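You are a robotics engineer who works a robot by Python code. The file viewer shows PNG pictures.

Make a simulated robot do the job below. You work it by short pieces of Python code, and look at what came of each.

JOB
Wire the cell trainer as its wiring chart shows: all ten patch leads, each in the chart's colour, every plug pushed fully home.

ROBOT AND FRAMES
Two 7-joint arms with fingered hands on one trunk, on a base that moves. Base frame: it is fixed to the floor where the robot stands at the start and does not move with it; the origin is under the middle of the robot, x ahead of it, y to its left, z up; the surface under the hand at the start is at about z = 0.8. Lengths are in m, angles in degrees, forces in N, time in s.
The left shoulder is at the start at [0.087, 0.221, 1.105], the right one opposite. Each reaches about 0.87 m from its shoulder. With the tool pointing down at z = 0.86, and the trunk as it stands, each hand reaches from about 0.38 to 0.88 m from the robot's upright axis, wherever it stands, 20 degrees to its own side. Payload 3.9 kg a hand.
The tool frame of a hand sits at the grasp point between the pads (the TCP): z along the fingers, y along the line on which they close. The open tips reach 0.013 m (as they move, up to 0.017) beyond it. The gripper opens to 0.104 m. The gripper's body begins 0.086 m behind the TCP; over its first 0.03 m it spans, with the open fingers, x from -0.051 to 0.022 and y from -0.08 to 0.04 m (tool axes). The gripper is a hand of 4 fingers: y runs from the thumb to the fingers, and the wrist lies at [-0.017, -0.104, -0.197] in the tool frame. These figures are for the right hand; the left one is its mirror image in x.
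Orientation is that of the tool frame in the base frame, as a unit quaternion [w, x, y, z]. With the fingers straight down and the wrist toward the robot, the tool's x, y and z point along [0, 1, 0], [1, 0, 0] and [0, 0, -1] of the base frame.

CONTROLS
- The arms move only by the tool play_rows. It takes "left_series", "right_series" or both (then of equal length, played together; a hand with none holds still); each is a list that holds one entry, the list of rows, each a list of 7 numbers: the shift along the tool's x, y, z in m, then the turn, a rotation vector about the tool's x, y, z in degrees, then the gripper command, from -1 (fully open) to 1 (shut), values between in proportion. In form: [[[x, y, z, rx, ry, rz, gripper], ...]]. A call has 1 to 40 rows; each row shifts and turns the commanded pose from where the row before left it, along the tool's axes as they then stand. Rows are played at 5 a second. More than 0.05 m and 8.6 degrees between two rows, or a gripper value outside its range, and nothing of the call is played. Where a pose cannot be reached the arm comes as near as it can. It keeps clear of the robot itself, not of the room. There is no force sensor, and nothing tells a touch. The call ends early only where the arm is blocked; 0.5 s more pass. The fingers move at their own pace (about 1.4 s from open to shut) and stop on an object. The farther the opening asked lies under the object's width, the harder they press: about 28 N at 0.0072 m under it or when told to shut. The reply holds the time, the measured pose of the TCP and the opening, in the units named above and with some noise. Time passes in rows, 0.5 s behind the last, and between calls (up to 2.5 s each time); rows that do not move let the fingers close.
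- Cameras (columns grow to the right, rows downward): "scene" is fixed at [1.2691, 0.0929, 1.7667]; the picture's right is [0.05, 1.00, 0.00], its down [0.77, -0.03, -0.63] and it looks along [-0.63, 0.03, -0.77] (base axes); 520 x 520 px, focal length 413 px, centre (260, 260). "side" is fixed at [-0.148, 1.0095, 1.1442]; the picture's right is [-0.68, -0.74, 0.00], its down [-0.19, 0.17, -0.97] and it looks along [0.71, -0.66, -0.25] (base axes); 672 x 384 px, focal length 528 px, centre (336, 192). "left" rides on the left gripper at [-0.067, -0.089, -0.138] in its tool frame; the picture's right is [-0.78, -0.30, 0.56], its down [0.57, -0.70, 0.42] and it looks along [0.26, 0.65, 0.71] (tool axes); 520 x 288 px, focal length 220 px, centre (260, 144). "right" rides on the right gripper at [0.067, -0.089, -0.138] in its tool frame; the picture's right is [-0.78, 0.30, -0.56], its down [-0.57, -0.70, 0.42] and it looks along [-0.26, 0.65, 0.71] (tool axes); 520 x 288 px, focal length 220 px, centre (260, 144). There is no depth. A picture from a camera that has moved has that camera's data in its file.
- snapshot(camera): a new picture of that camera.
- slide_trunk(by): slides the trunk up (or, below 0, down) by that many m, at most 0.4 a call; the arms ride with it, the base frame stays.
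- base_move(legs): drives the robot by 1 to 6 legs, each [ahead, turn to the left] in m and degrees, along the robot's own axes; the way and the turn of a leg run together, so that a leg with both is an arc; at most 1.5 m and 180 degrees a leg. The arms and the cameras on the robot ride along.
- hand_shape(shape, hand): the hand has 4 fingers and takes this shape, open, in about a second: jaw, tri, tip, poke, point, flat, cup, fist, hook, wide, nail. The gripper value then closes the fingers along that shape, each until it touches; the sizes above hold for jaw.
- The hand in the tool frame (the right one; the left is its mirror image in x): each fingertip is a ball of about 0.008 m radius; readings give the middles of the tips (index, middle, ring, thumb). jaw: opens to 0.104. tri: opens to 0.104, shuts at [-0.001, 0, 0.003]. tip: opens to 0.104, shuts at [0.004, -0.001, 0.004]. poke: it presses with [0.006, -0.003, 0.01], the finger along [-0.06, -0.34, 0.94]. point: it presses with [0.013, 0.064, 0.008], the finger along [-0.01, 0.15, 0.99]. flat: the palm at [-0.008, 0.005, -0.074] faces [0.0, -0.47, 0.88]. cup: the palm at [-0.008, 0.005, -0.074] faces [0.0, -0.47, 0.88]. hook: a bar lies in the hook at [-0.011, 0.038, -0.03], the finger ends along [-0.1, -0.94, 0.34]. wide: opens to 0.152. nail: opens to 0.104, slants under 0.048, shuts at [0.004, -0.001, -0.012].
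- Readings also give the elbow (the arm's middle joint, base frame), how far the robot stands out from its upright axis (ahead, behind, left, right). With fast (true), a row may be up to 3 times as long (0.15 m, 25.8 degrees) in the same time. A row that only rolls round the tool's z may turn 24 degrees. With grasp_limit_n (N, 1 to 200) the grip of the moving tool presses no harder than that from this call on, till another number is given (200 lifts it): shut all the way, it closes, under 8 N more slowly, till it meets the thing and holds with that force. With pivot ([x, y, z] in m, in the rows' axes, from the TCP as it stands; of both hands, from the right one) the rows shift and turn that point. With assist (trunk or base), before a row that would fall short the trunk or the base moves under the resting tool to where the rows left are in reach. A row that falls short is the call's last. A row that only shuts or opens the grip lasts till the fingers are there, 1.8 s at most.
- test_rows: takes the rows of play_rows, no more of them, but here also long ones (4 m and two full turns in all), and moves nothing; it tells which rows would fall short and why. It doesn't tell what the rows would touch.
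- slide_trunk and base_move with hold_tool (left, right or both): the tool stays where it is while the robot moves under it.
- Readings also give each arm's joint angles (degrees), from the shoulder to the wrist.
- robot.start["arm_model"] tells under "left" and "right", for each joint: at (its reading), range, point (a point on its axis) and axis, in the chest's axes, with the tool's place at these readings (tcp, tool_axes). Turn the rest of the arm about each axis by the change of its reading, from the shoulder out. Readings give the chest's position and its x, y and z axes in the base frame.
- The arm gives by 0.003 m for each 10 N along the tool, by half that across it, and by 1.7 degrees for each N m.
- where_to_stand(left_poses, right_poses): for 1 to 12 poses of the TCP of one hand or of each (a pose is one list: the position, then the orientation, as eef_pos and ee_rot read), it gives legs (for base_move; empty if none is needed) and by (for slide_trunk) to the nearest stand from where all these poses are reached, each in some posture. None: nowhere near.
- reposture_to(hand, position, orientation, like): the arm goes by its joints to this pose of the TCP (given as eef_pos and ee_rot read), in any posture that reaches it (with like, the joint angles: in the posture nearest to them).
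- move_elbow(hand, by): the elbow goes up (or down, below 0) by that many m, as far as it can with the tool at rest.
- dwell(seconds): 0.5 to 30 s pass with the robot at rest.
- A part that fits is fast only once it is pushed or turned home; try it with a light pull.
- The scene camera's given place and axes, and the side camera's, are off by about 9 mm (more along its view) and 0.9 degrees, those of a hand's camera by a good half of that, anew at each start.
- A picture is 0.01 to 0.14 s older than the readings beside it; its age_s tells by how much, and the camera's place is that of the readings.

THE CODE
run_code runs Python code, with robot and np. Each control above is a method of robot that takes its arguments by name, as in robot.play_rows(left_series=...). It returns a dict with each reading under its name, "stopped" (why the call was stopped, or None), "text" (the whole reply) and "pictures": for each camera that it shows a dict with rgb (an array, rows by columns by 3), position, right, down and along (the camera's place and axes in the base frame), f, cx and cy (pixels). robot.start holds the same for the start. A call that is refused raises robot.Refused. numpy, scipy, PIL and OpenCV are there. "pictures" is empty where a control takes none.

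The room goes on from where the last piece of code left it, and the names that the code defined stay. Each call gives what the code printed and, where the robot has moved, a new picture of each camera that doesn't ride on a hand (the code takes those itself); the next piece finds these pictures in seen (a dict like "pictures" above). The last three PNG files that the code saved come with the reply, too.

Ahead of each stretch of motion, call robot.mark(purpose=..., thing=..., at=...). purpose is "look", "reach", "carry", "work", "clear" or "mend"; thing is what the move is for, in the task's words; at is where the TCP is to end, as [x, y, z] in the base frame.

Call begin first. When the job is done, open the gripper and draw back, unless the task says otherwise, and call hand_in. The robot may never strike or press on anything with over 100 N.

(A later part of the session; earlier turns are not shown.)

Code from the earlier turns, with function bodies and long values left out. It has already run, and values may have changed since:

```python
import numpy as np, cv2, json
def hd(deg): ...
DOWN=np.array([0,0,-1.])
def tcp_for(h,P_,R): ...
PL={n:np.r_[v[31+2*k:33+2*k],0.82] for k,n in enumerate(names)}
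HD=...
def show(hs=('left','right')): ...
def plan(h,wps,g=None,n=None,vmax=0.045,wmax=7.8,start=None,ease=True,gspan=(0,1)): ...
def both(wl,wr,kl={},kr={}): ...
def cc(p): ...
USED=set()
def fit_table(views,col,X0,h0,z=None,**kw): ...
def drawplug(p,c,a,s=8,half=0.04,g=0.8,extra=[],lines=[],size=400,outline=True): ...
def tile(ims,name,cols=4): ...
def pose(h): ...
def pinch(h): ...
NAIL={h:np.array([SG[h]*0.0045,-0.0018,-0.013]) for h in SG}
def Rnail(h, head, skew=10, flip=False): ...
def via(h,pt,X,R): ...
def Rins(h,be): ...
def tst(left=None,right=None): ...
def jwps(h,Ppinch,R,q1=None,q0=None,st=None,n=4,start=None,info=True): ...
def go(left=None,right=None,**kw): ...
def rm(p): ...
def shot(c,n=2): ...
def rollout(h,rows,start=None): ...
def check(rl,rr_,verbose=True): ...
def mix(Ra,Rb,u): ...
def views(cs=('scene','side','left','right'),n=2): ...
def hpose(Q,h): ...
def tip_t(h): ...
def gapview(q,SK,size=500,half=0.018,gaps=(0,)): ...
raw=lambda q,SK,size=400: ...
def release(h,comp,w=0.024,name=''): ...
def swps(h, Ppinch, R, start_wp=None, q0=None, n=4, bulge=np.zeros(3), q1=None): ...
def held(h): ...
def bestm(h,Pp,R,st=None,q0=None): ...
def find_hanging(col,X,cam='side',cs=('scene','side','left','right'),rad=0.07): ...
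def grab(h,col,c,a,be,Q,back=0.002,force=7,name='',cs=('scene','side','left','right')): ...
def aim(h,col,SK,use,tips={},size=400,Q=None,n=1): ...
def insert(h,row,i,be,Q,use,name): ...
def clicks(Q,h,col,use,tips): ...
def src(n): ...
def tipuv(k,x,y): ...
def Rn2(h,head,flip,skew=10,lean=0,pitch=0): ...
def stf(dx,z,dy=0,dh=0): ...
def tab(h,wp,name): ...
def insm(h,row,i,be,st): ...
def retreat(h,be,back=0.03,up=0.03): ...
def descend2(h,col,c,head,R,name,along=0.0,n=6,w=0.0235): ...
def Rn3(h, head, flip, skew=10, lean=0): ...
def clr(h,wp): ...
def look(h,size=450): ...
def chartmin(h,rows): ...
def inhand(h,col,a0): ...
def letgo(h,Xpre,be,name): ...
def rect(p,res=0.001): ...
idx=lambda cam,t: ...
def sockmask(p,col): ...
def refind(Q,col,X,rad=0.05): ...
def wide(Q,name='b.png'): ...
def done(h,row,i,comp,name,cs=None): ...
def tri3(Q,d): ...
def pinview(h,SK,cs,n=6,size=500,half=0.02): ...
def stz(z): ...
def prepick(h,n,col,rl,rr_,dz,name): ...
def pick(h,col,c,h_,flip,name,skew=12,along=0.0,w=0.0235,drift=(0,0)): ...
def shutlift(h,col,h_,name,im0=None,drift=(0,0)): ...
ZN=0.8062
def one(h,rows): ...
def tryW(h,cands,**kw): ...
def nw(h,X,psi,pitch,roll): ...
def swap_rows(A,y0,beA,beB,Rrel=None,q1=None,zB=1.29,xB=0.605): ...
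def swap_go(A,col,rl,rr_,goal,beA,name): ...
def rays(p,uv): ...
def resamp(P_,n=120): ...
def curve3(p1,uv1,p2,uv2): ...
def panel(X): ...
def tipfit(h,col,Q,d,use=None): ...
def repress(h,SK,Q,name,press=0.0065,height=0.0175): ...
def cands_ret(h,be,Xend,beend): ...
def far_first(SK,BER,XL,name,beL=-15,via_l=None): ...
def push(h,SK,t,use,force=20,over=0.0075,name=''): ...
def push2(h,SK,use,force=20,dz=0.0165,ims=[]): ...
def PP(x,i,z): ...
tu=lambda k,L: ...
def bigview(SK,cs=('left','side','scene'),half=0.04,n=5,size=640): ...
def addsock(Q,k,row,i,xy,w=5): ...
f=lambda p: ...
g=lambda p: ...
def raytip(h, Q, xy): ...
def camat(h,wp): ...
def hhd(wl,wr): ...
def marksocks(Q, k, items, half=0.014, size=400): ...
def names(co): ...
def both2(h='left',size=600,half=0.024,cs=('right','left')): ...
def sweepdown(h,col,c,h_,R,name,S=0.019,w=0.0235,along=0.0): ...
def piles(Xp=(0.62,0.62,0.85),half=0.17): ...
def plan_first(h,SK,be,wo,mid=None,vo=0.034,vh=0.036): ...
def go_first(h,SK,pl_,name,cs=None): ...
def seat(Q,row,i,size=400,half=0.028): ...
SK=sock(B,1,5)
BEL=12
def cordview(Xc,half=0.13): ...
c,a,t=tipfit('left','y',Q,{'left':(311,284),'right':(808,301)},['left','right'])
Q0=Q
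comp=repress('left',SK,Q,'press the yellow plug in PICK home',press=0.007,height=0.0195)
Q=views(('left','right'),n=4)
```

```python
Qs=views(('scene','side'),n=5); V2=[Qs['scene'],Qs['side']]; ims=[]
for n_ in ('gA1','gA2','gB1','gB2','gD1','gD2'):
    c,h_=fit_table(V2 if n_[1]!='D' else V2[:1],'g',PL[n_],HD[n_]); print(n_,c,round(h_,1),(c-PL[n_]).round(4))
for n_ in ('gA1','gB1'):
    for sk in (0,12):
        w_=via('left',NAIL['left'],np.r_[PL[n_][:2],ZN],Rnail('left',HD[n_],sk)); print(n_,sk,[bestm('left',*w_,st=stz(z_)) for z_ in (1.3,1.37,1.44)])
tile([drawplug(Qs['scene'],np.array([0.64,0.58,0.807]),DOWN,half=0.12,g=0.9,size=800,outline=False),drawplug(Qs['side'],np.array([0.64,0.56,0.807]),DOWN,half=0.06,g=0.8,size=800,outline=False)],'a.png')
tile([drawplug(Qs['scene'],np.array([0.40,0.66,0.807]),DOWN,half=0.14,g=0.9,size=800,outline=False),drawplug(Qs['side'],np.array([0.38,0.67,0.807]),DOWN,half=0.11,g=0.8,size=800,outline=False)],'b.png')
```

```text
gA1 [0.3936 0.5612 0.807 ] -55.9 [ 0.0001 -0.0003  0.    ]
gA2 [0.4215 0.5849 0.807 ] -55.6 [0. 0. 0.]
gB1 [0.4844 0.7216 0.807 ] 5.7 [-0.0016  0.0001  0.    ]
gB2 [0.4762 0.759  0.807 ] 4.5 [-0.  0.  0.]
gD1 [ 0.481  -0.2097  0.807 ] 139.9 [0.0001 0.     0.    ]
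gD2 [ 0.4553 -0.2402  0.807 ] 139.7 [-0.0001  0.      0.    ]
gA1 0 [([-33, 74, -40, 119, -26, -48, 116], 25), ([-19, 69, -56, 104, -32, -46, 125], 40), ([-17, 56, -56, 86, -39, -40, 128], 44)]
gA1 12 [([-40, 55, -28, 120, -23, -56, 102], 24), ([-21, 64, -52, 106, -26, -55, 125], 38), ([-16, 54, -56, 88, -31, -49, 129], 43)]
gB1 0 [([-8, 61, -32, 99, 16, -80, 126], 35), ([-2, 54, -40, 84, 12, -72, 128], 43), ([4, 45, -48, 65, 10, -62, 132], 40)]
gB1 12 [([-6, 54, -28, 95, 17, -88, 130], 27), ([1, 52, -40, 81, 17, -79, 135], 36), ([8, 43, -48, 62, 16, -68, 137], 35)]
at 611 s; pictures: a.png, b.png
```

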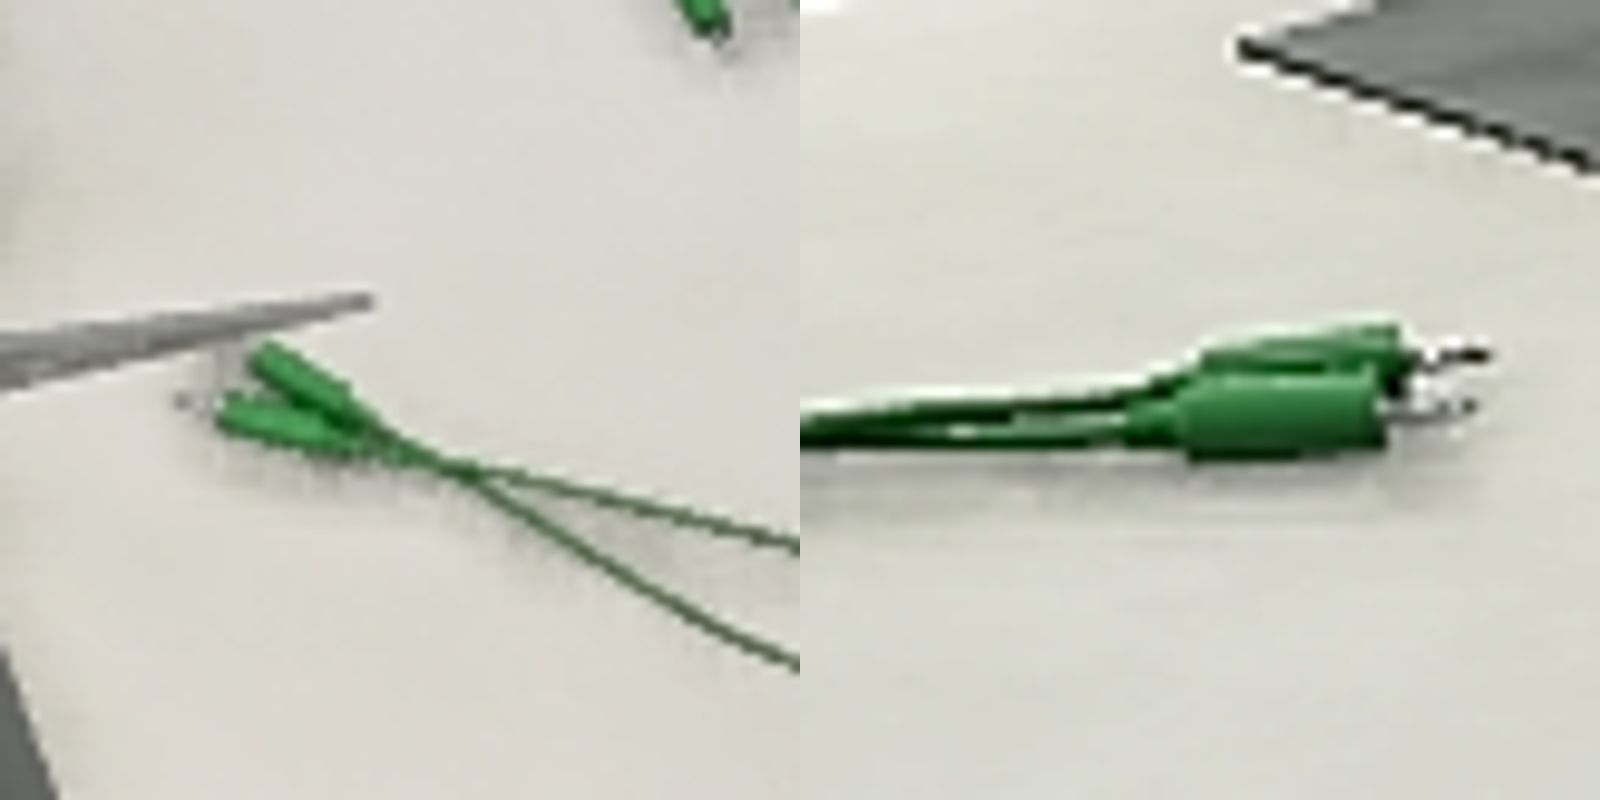

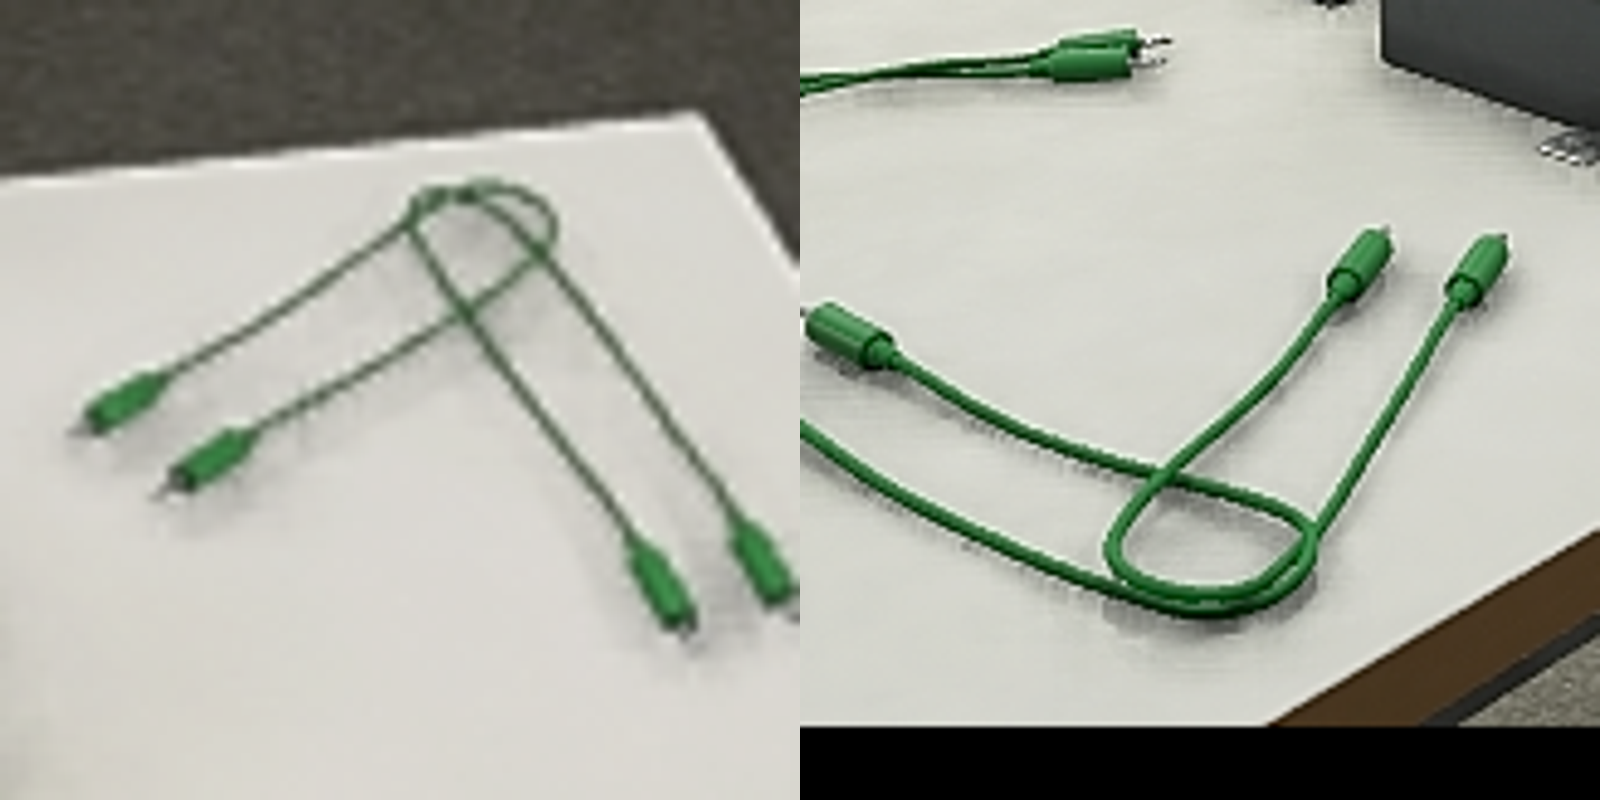

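```python
P_=pinch('left'); R=pose('left')[1]; n_=hd(BEL)
wh=via('left',NAIL['left'],PL['gA1']+[0,0,0.045],Rnail('left',HD['gA1'],12)); Wj=jwps('left',*wh,n=4,info=False)
Wl=[(P_+[0,0,0.012]-n_*0.004,R),(P_-n_*0.028+[0,0,0.045],R),(P_-n_*0.03+[0,0.015,0.095],mix(R,Wj[0][1],0.3)),(np.array([0.39,0.32,1.02]),Wj[0][1])]
XW=np.array([0.54,0.13,1.115])
Wr=[(np.array([0.53,0.115,1.04]),mix(pose('right')[1],Rins('right',25),0.45)),(XW,Rins('right',25))]
rl,rr_=both(Wl,Wr,dict(vmax=0.026),dict(vmax=0.03)); print(check(rl,rr_)[:2],tst(rl,rr_))
robot.mark(purpose='clear',thing='yellow plug in PICK',at=tcp_for('left',*Wl[-1]).tolist())
r=go(rl,rr_); show()
Wl=swps('left',*wh,n=4,bulge=np.array([-0.0,0.035,0.05])); rl=plan('left',Wl,vmax=0.036); print(check(rl,[])[:2],tst(rl,None)); print([np.round(p_,3).tolist() for p_,_ in rollout('left',rl)])
```

```text
rows 10 hand-hand min 0.061 env min 0.014 tcp dist 0.174..0.260 end 0.260
(np.float64(0.0608577887654426), np.float64(0.013939945498617008)) ok
t 613.3 stand [0.1465 0.1721 5.5721 1.4436]
left pinch [0.3898 0.3217 1.0207] a [-0.237 -0.337 -0.911] n [ 0.693  0.598 -0.402] w 0.0265 q [-22.  67. -65. 136. -50. -43.  46.]
right pinch [0.5412 0.13   1.1157] a [-0.001  0.004 -1.   ] n [0.908 0.419 0.001] w 0.0245 q [  79.   83. -110.  142.  165.   12. -153.]
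left goal q [-21.  59. -52.  99. -28. -52. 125.]
rows 14 hand-hand min 0.107 env min 0.019 tcp dist 0.277..0.539 end 0.539
(np.float64(0.10658213795896196), np.float64(0.018968407721672426)) ok
[[0.387, 0.339, 1.023], [0.387, 0.37, 1.021], [0.387, 0.397, 1.017], [0.388, 0.423, 1.011], [0.388, 0.446, 1.001], [0.389, 0.468, 0.988], [0.389, 0.487, 0.974], [0.39, 0.505, 0.957], [0.39, 0.52, 0.938], [0.391, 0.534, 0.917], [0.391, 0.546, 0.893], [0.391, 0.557, 0.868], [0.391, 0.563, 0.849], [0.391, 0.566, 0.839]]
at 613 s; pictures: scene, side
```

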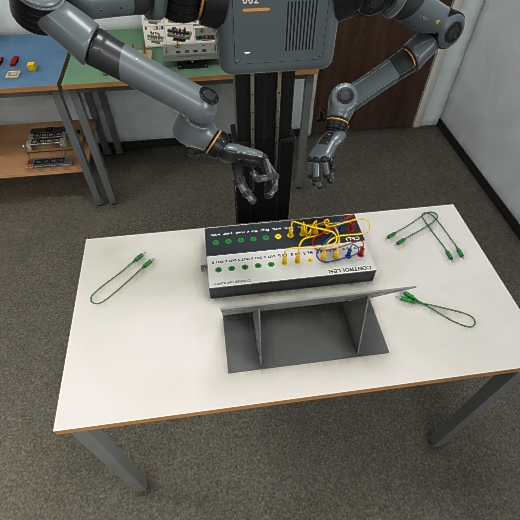

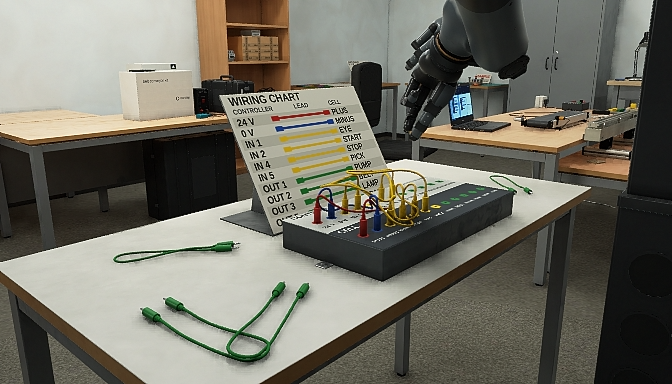

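```python
c,h_=prepick('left','gA1','g',rl,None,0,'first green lead')
q=cc(shot('left',4)); c_2,h_2=fit_table([q],'g',PL['gA2'],HD['gA2']); print(c_2,h_2,'lateral',(c_2-c)@hd(h_+90),'along',(c_2-c)@hd(h_))
Qs=views(('scene','side'),n=6)
tile([drawplug(Qs['side'],np.array([0.315,0.70,0.805]),DOWN,half=0.045,g=0.6,size=800,outline=False),drawplug(q,np.array([0.33,0.68,0.805]),DOWN,half=0.09,g=0.6,size=800,outline=False)],'b.png')
```

```text
t 617.6 stand [0.1458 0.1722 5.5778 1.442 ]
left pinch [0.3884 0.5673 0.8343] a [ 0.529 -0.515 -0.674] n [-0.487  0.466 -0.739] w 0.0285 q [-30.  48. -37.  99. -31. -48. 111.]
right pinch [0.5414 0.13   1.1156] a [-0.001  0.004 -1.   ] n [0.908 0.419 0.001] w 0.0245 q [  80.   83. -111.  142.  165.   12. -152.]
[0.3965 0.5606 0.807 ] -56.49471306806935 was [0.3935 0.5615 0.807 ] -55.79416189848481
[0.4244 0.5844 0.807 ] -55.77680399493112 lateral 0.03645348199048515 along -0.004451171285819663
at 618 s; pictures: scene, side, a.png, b.png
```

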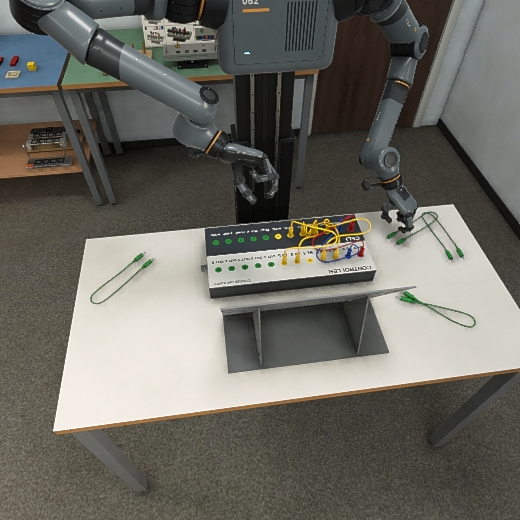

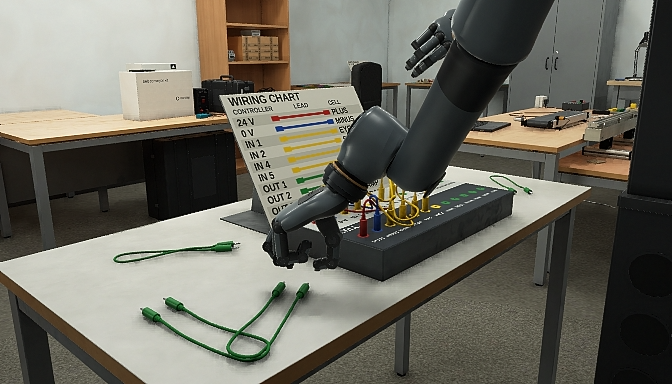

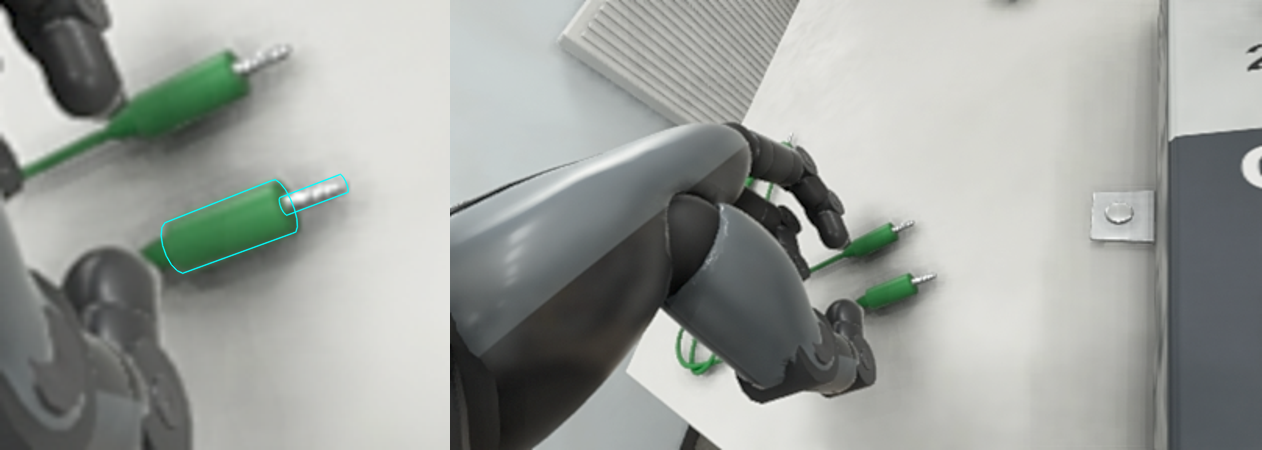

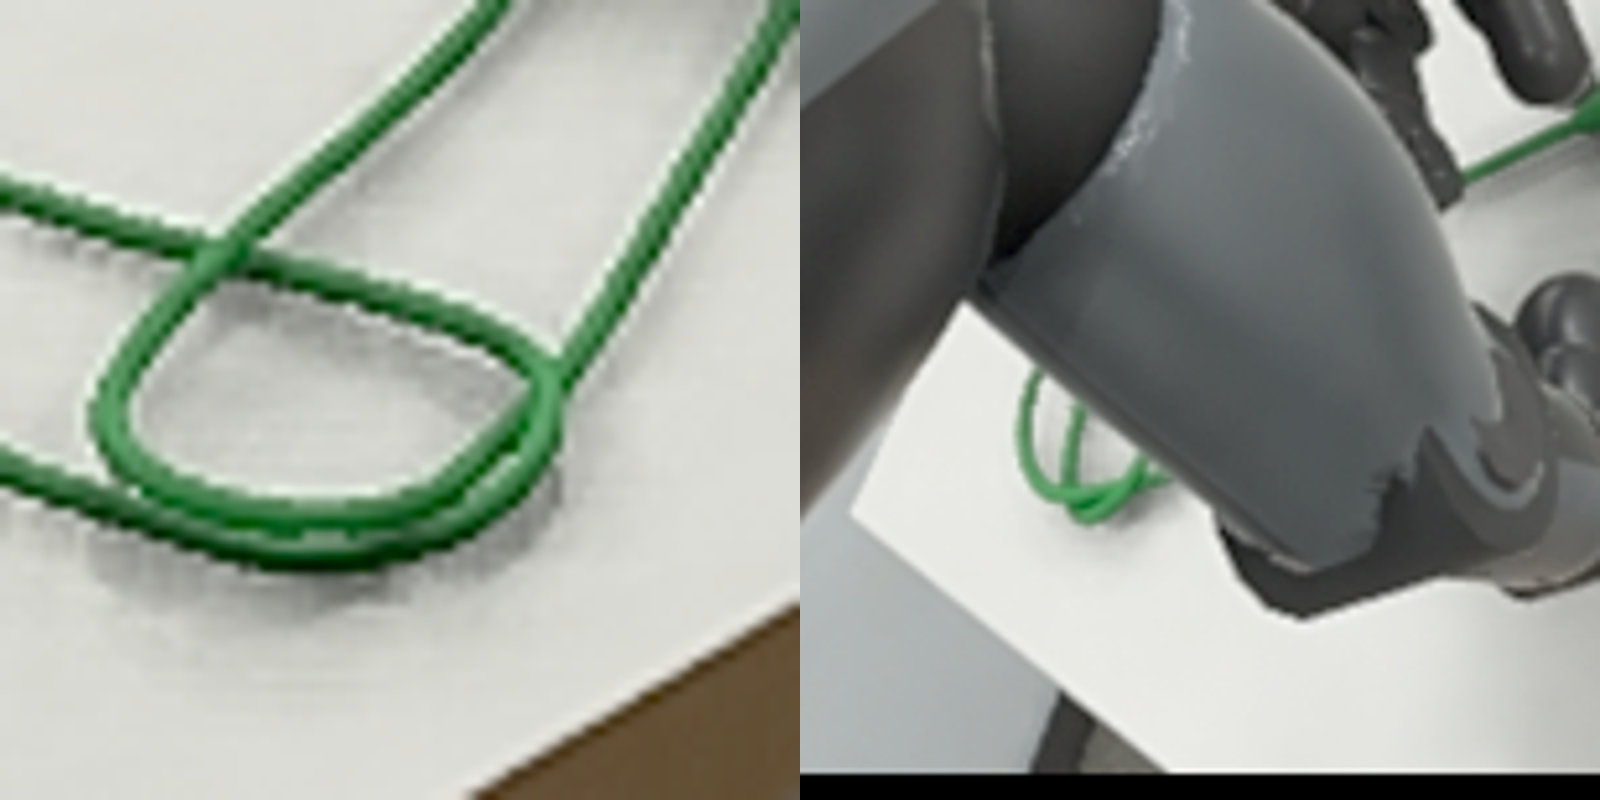

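```python
Rp=Rnail('left',h_2,skew=15)
c2,h2,e,im0=sweepdown('left','g',c_2,h_2,Rp,'first green lead',S=0.023,along=0.001); show()
```

```text
rows 8 hand-hand min 0.311 env min -0.027 tcp dist 0.547..0.586 end 0.586
w 0.0232 [[-0.0091, 0.0184, -0.0125], [-0.0012, -0.0199, -0.0143]] tip z [0.8067 0.8085] nail z 0.8072 err tool [-3.9 -5.8 -0.4] head -53.4 give [ 0.   -0.06  0.06]
t 619.7 stand [0.144  0.171  5.5835 1.4424]
left pinch [0.4376 0.6062 0.7902] a [ 0.563 -0.486 -0.668] n [-0.506  0.437 -0.744] w 0.0232 q [-19.  42. -38.  82. -27. -42. 111.]
right pinch [0.5413 0.1306 1.1159] a [-0.002  0.004 -1.   ] n [ 0.908  0.418 -0.   ] w 0.0245 q [  79.   83. -110.  142.  164.   12. -152.]
at 620 s; pictures: scene, side, a.png
```

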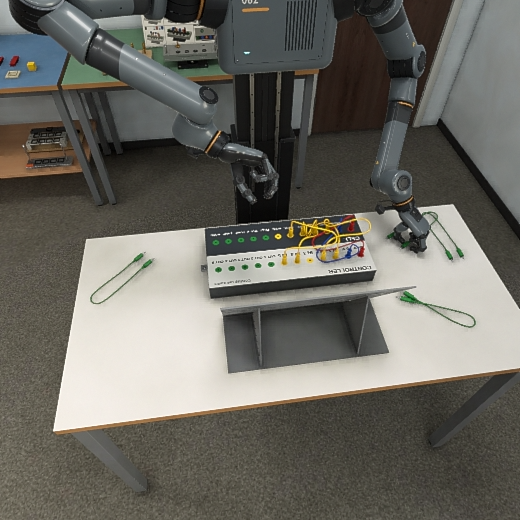

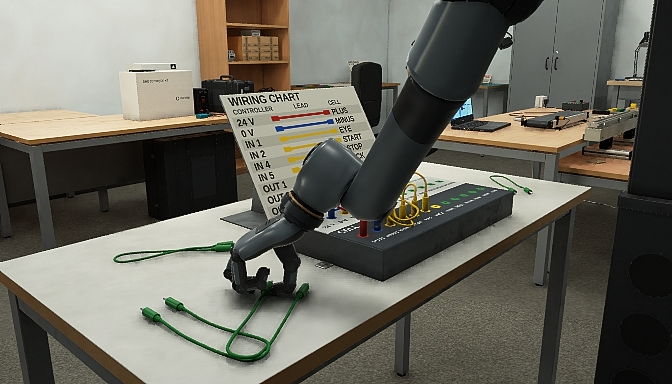

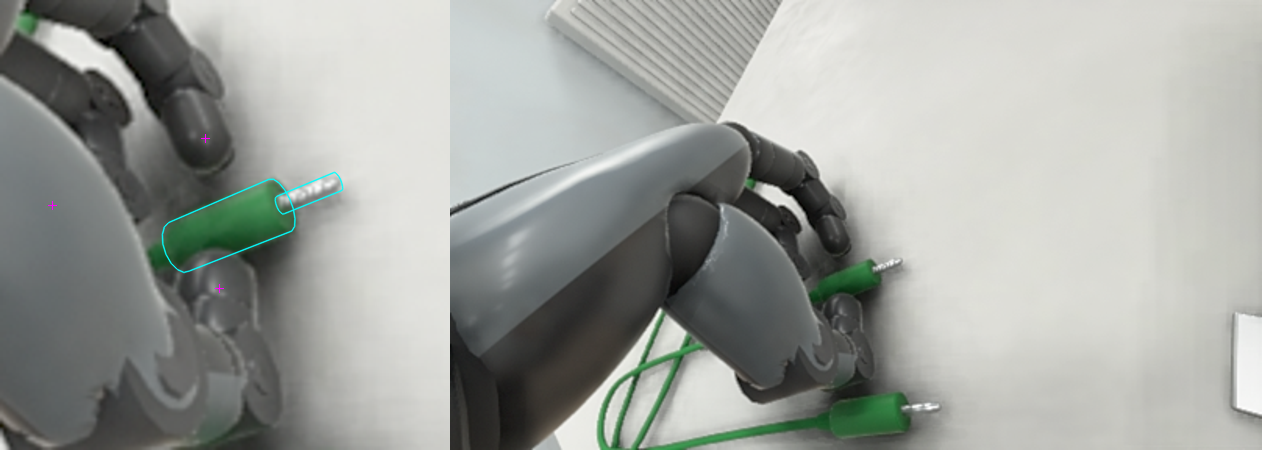

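```python
ok=shutlift('left','g',h2,'first green lead',im0); print(ok); show()
```

```text
left w 0.0111 tips apart 0.0276
[[-0.008, 0.01, -0.0132], [-0.0012, -0.0167, -0.0142]] z [0.8083 0.8093]
plug in tool [ -6.6  -2.7 -11.5] [-0.96 -0.28 -0.02]
left w 0.0082 tips apart 0.0248
left w 0.0082 tips apart 0.0248
True
t 622.7 stand [0.1466 0.1706 5.5778 1.4437]
left pinch [0.4362 0.6057 0.8155] a [ 0.562 -0.486 -0.669] n [-0.509  0.435 -0.743] w 0.0082 q [-21.  46. -37.  89. -24. -45. 109.]
right pinch [0.5414 0.1322 1.1146] a [-0.002  0.004 -1.   ] n [ 0.907  0.42  -0.   ] w 0.0245 q [  80.   83. -111.  142.  165.   13. -152.]
at 623 s; pictures: scene, side, a.png
```

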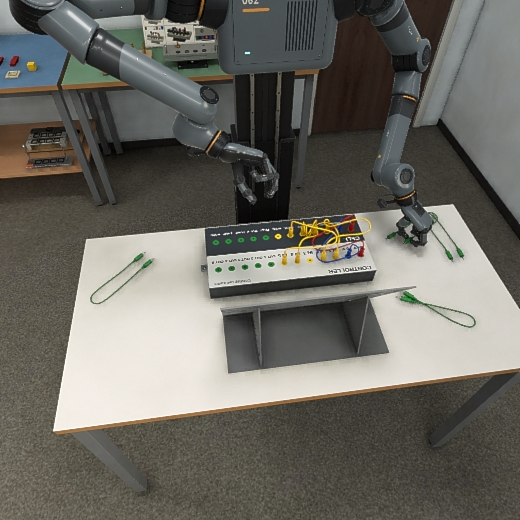

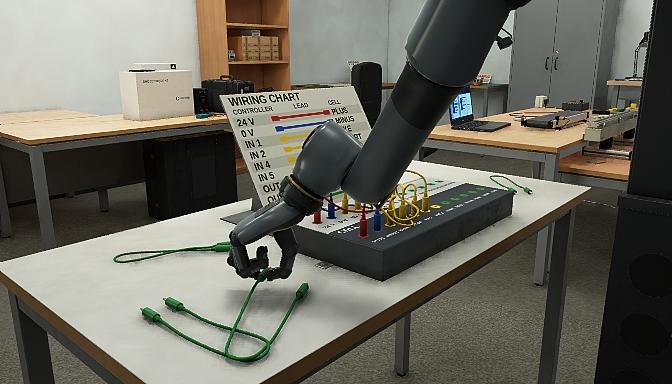

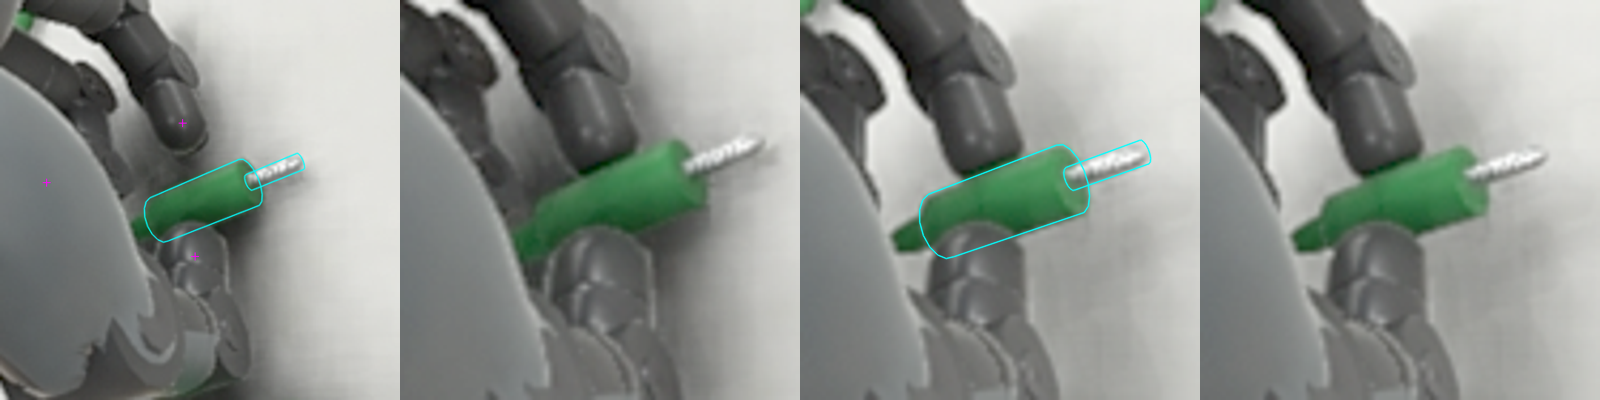

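```python
cands=[[nw('left',[0.43,0.615,0.885],p0,1,-15),nw('left',[x1,0.62,0.97],p1,3,-38),nw('left',[x2,0.62,1.07],p2,8,-52)] for p0,p1,p2,x1,x2 in ((42,30,18,0.43,0.44),(45,38,30,0.43,0.44),(42,25,10,0.45,0.48))]
W,rows=tryW('left',cands,vmax=0.02,wmax=6); print(len(rows),[bestm('left',*w_) for w_ in W])
robot.mark(purpose='carry',thing='first green lead',at=tcp_for('left',*W[-1]).tolist())
r=go(rows,None); held('left'); show(); Qs=piles((0.40,0.66,0.88),0.17)
```

```text
14 [([-34, 51, -24, 94, -35, -21, 120], 32), ([-44, 51, -8, 96, -16, 15, 103], 22), ([-42, 42, 12, 91, -44, 49, 129], 24)]
left w 0.0081 tips apart 0.0248
t 625.8 stand [0.1465 0.1707 5.5778 1.4434]
left pinch [0.4484 0.6139 1.0547] a [ 0.282 -0.943  0.174] n [ 0.187 -0.124 -0.974] w 0.0081 q [-44.  51.   6.  93. -30.  43. 120.]
right pinch [0.5415 0.1323 1.1145] a [-0.002  0.004 -1.   ] n [ 0.907  0.42  -0.   ] w 0.0245 q [  80.   83. -111.  143.  165.   12. -152.]
at 626 s; pictures: scene, side, a.png
```

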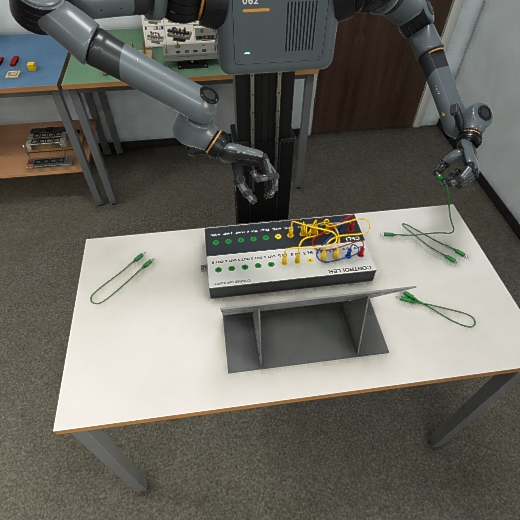

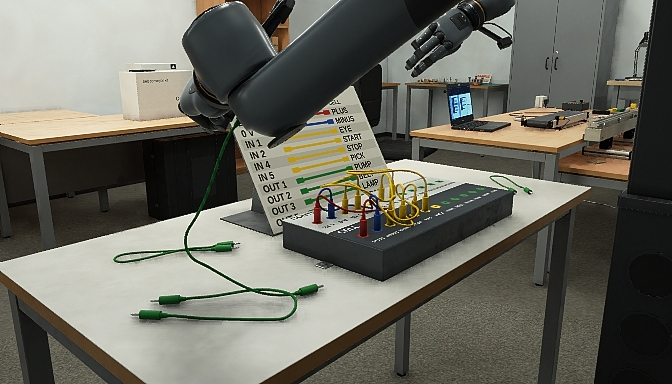

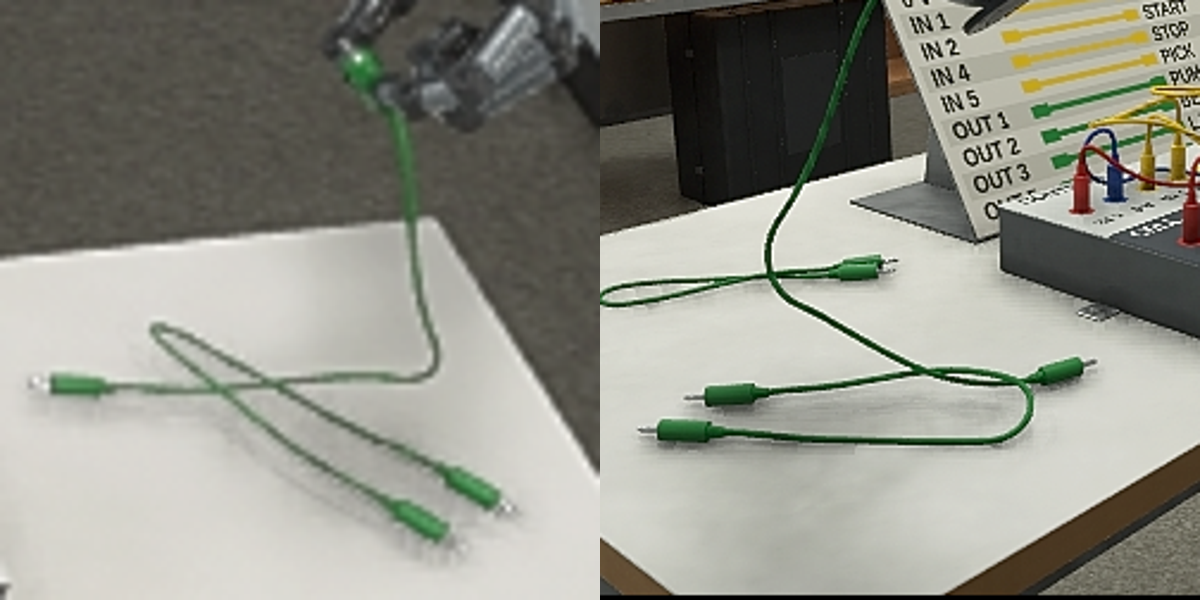

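```python
cands=[[nw('left',[x1,0.605,1.16],p1,10,-60),nw('left',[x2,0.57,1.28],p2,10,-62)] for p1,p2,x1,x2 in ((8,-5,0.47,0.53),(12,5,0.47,0.53),(5,-10,0.49,0.58))]
W,rows=tryW('left',cands,vmax=0.02,wmax=6); print(len(rows),[bestm('left',*w_) for w_ in W])
robot.mark(purpose='carry',thing='first green lead',at=tcp_for('left',*W[-1]).tolist())
r=go(rows,None); held('left'); show(); Qs=piles((0.45,0.64,0.88),0.19)
```

```text
14 [([-40, 54, 12, 94, -33, 57, 134], 26), ([-30, 71, 12, 97, -26, 61, 145], 27)]
left w 0.0071 tips apart 0.0237
t 629.2 stand [0.1472 0.17   5.5778 1.4424]
left pinch [0.5343 0.5557 1.2667] a [-0.141 -0.933  0.331] n [ 0.131 -0.349 -0.928] w 0.0071 q [-33.  76.  11.  98. -20.  59. 141.]
right pinch [0.5415 0.1323 1.1145] a [-0.002  0.004 -1.   ] n [ 0.907  0.42  -0.   ] w 0.0245 q [  80.   83. -110.  142.  165.   13. -152.]
at 632 s; pictures: scene, side, a.png
```

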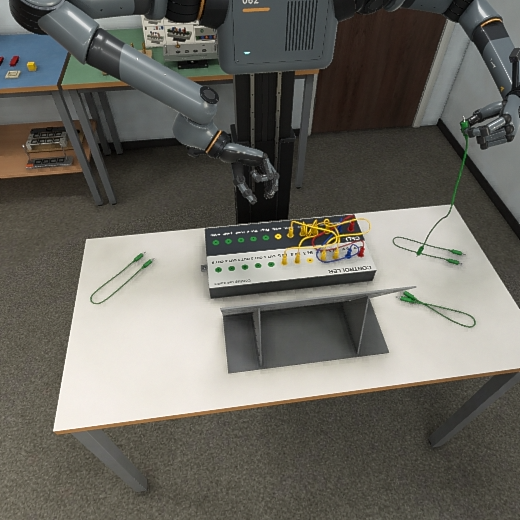

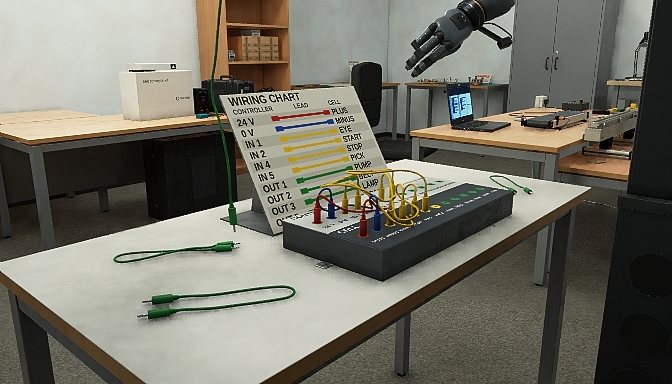

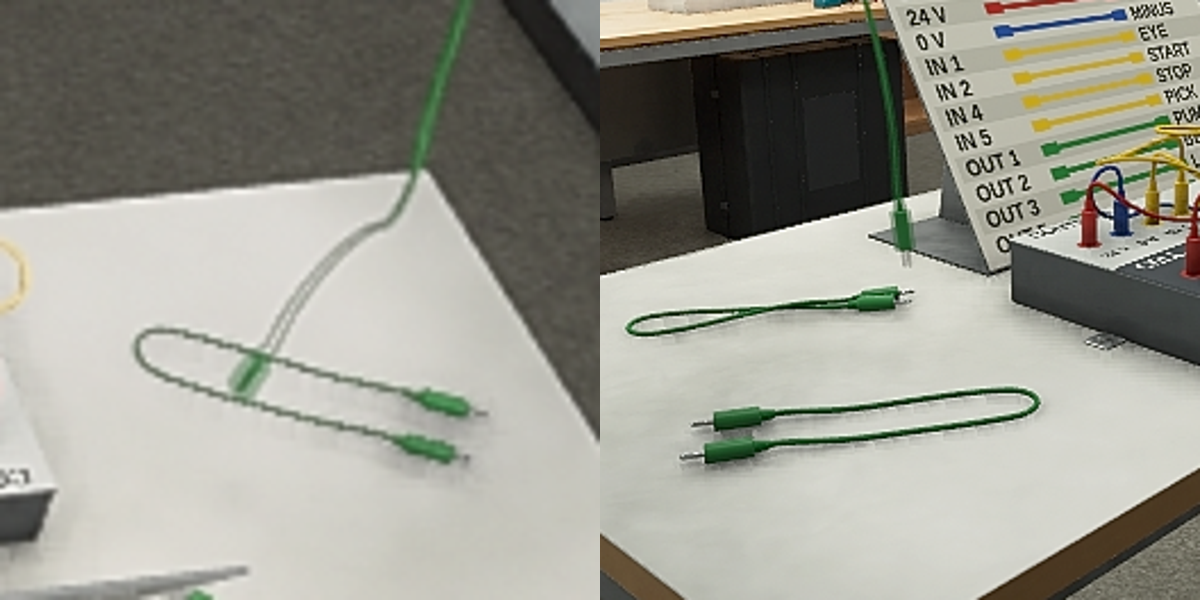

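```python
XH=np.array([0.65,0.20,1.46])
cands=[[nw('left',[0.575,0.51,1.36],p1,10,-62),nw('left',[0.62,0.37,1.435],p2,10,-62),nw('left',XH,p3,10,-62)] for p1,p2,p3 in ((-15,-30,-45),(-15,-32,-52),(-12,-25,-38))]
W,rows=tryW('left',cands,vmax=0.028,wmax=6); print(len(rows),check(rows,[])[:2])
robot.mark(purpose='carry',thing='first green lead',at=tcp_for('left',*W[-1]).tolist())
r=go(rows,None); held('left'); show()
Q,c,a,ims=find_hanging('g',XH+[0.02,0,-0.385],cs=('scene','side','right')); tile(ims,'a.png')
```

```text
rows 18 hand-hand min 0.257 env min 0.240 tcp dist 0.357..0.454 end 0.357
18 (np.float64(0.25689012728715943), np.float64(0.24038881679937782))
left w 0.0065 tips apart 0.0232
t 637.5 stand [0.1467 0.1723 5.5778 1.445 ]
left pinch [0.6441 0.1902 1.4453] a [-0.707 -0.622  0.338] n [-0.125 -0.361 -0.924] w 0.0065 q [ 68.  58. -60.  89. -24.  56. 168.]
right pinch [0.5416 0.1322 1.1145] a [-0.002  0.004 -1.   ] n [ 0.907  0.42  -0.   ] w 0.0245 q [  79.   83. -110.  142.  164.   13. -152.]
settled after 4
score 2.55 [0.6687 0.1958 1.0751] [-0.0323 -0.0022 -0.9995]
at 638 s; pictures: scene, side, a.png
```

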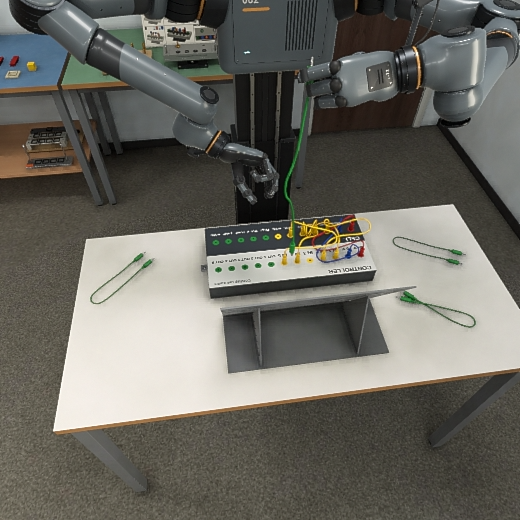

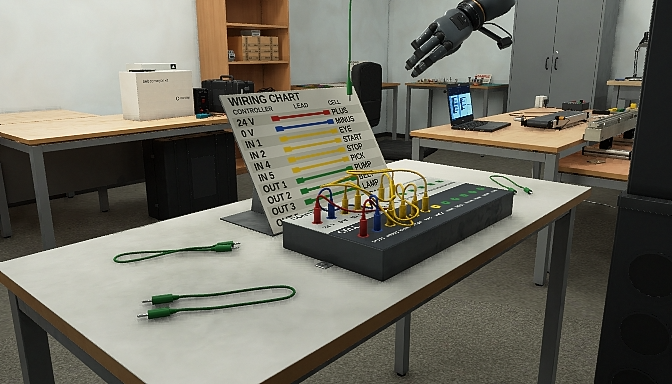

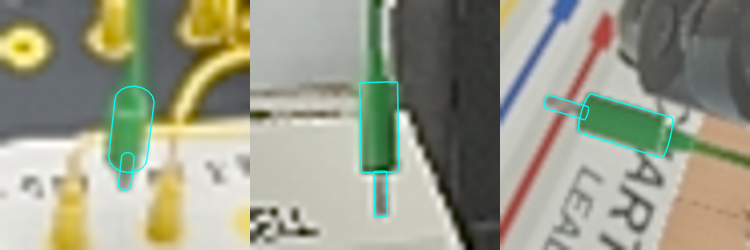

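```python
Q,ok=grab('right','g',c,a,35,Q,back=0.003,name='hanging plug of the first green lead',cs=('scene','side','right')); print(ok); held('left'); show()
if ok: rl,rr_,goal,ok2=swap_rows('left',0.18,-15,35,xB=0.615); print(ok2)
```

```text
w 0.035 err tool [0.1 1.1 3.3] n 2.4 a [-0.047  0.008 -0.999]
0.0026 [[0.0078, 0.0096, 0.0044], [-0.0114, 0.0087, 0.005], [-0.0003, -0.0123, 0.0035]]
right c [-1.4 -0.   6.7] alpha 51.3 ay 4.4 grip above base 15.6 tip [15.8  2.1 28.3] a_w [ 0.057  0.149 -0.987]
True
left w 0.0066 tips apart 0.0230
t 642.9 stand [0.1454 0.1723 5.5778 1.444 ]
left pinch [0.6442 0.1903 1.4452] a [-0.707 -0.622  0.338] n [-0.125 -0.361 -0.924] w 0.0066 q [ 68.  59. -60.  90. -24.  56. 168.]
right pinch [0.67   0.1959 1.0775] a [-0.032 -0.007 -0.999] n [ 0.819  0.573 -0.031] w 0.0026 q [  74.   62.  -99.  113.  136.   -7. -122.]
left goal q [ 33.  46. -68.  88. -68.  15.  52.] via [[0.68, 0.19, 1.31], [0.69, 0.2, 1.19], [0.69, 0.21, 1.09]] clear [0.27 0.15 0.09]
rows 18 hand-hand min 0.081 env min 0.071 tcp dist 0.185..0.354 end 0.285
ok
True
at 643 s; pictures: scene, side, a.png
```

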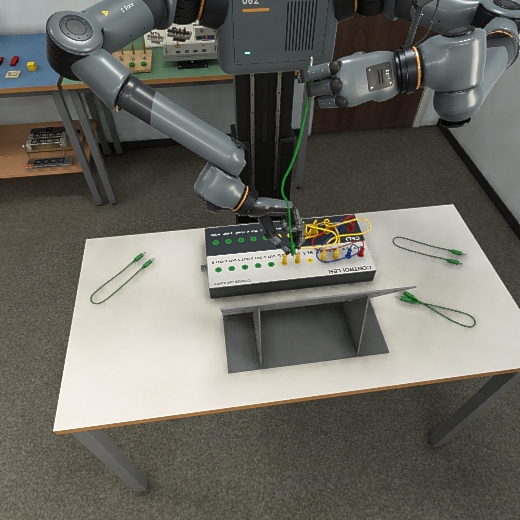

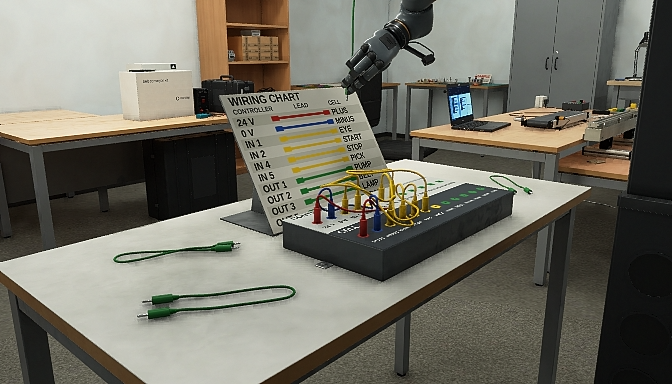

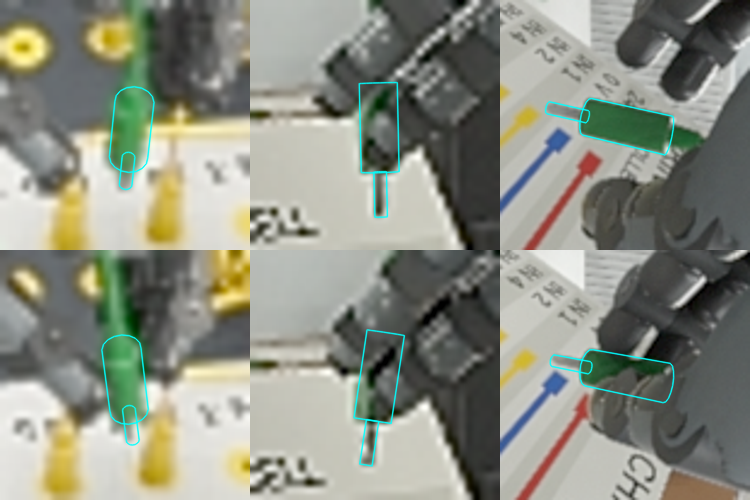

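```python
Q,c,a=swap_go('left','g',rl,rr_,goal,-15,'first green lead'); show(); held('right')
```

```text
left w 0.0064 tips apart 0.0234
t 647.1 stand [0.1463 0.1726 5.5778 1.4414]
left pinch [0.6714 0.2169 1.0171] a [ 0.    -0.002 -1.   ] n [ 0.964 -0.265  0.001] w 0.0064 q [ 31.  45. -64.  88. -74.  18.  56.]
right pinch [0.6152 0.1798 1.2887] a [-0.002 -0.    -1.   ] n [ 0.82   0.572 -0.002] w 0.0026 q [ 121.   84. -118.  140.  143.  -10. -103.]
rows 7 hand-hand min 0.135 env min 0.072 tcp dist 0.280..0.304 end 0.304
settled after 4
score 1.4 [0.6249 0.2071 0.9977] [ 0.058   0.0594 -0.9965]
t 651.1 stand [0.1463 0.1726 5.5778 1.4414]
left pinch [0.5507 0.2369 0.9996] a [-0.002 -0.003 -1.   ] n [ 0.967 -0.254 -0.001] w 0.0956 q [ 19.  58. -69. 106. -80.   7.  58.]
right pinch [0.6153 0.1798 1.2886] a [-0.002 -0.    -1.   ] n [ 0.82   0.572 -0.002] w 0.0026 q [ 121.   84. -118.  140.  143.  -10. -103.]
right w 0.0026 tips apart 0.0225
at 652 s; pictures: scene, side, a.png
```

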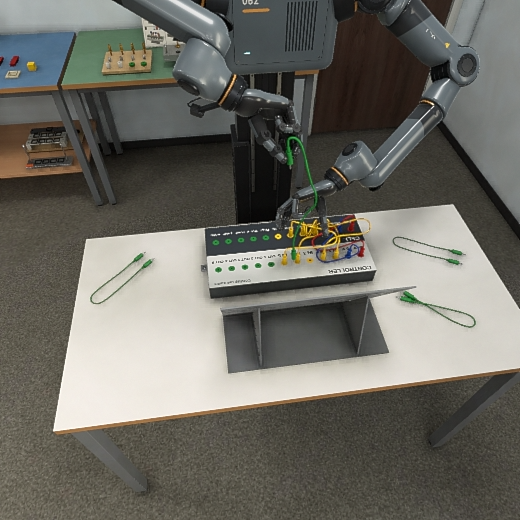

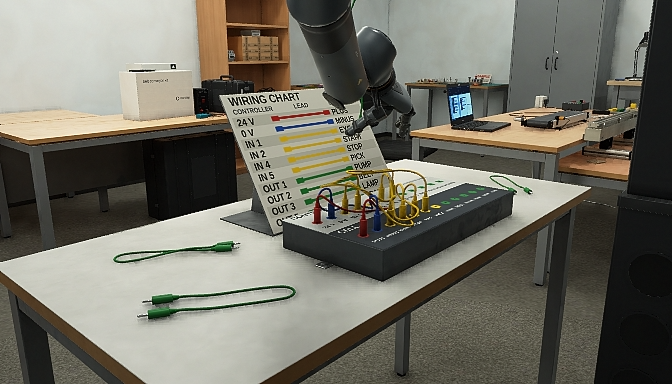

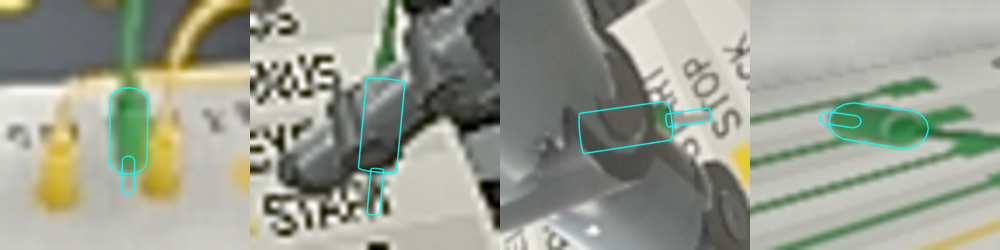

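```python
Q,ok=grab('left','g',c,a,-12,Q,back=0.003,name='second plug of the first green lead'); print(ok); show()
```

```text
w 0.0348 err tool [-0.9  3.2  1.4] n 0.4 a [ 0.065  0.063 -0.996]
0.0017 [[-0.0075, 0.0092, 0.0051], [0.0108, 0.0092, 0.0042], [-0.0005, -0.0134, 0.0036]]
left c [-0.6 -0.7  6.3] alpha 47.2 ay -3.6 grip above base 16.3 tip [-19.4  -2.4  26.7] a_w [ 0.162  0.103 -0.981]
True
t 656.6 stand [0.1463 0.1725 5.5778 1.4415]
left pinch [0.6259 0.2067 1.0003] a [ 0.063  0.061 -0.996] n [ 0.977 -0.209  0.049] w 0.0017 q [  25.   46.  -61.   97. -114.   16.   90.]
right pinch [0.6153 0.1798 1.2886] a [-0.002 -0.    -1.   ] n [ 0.82   0.572 -0.002] w 0.0026 q [ 121.   84. -118.  140.  143.  -10. -103.]
at 657 s; pictures: scene, side, a.png
```

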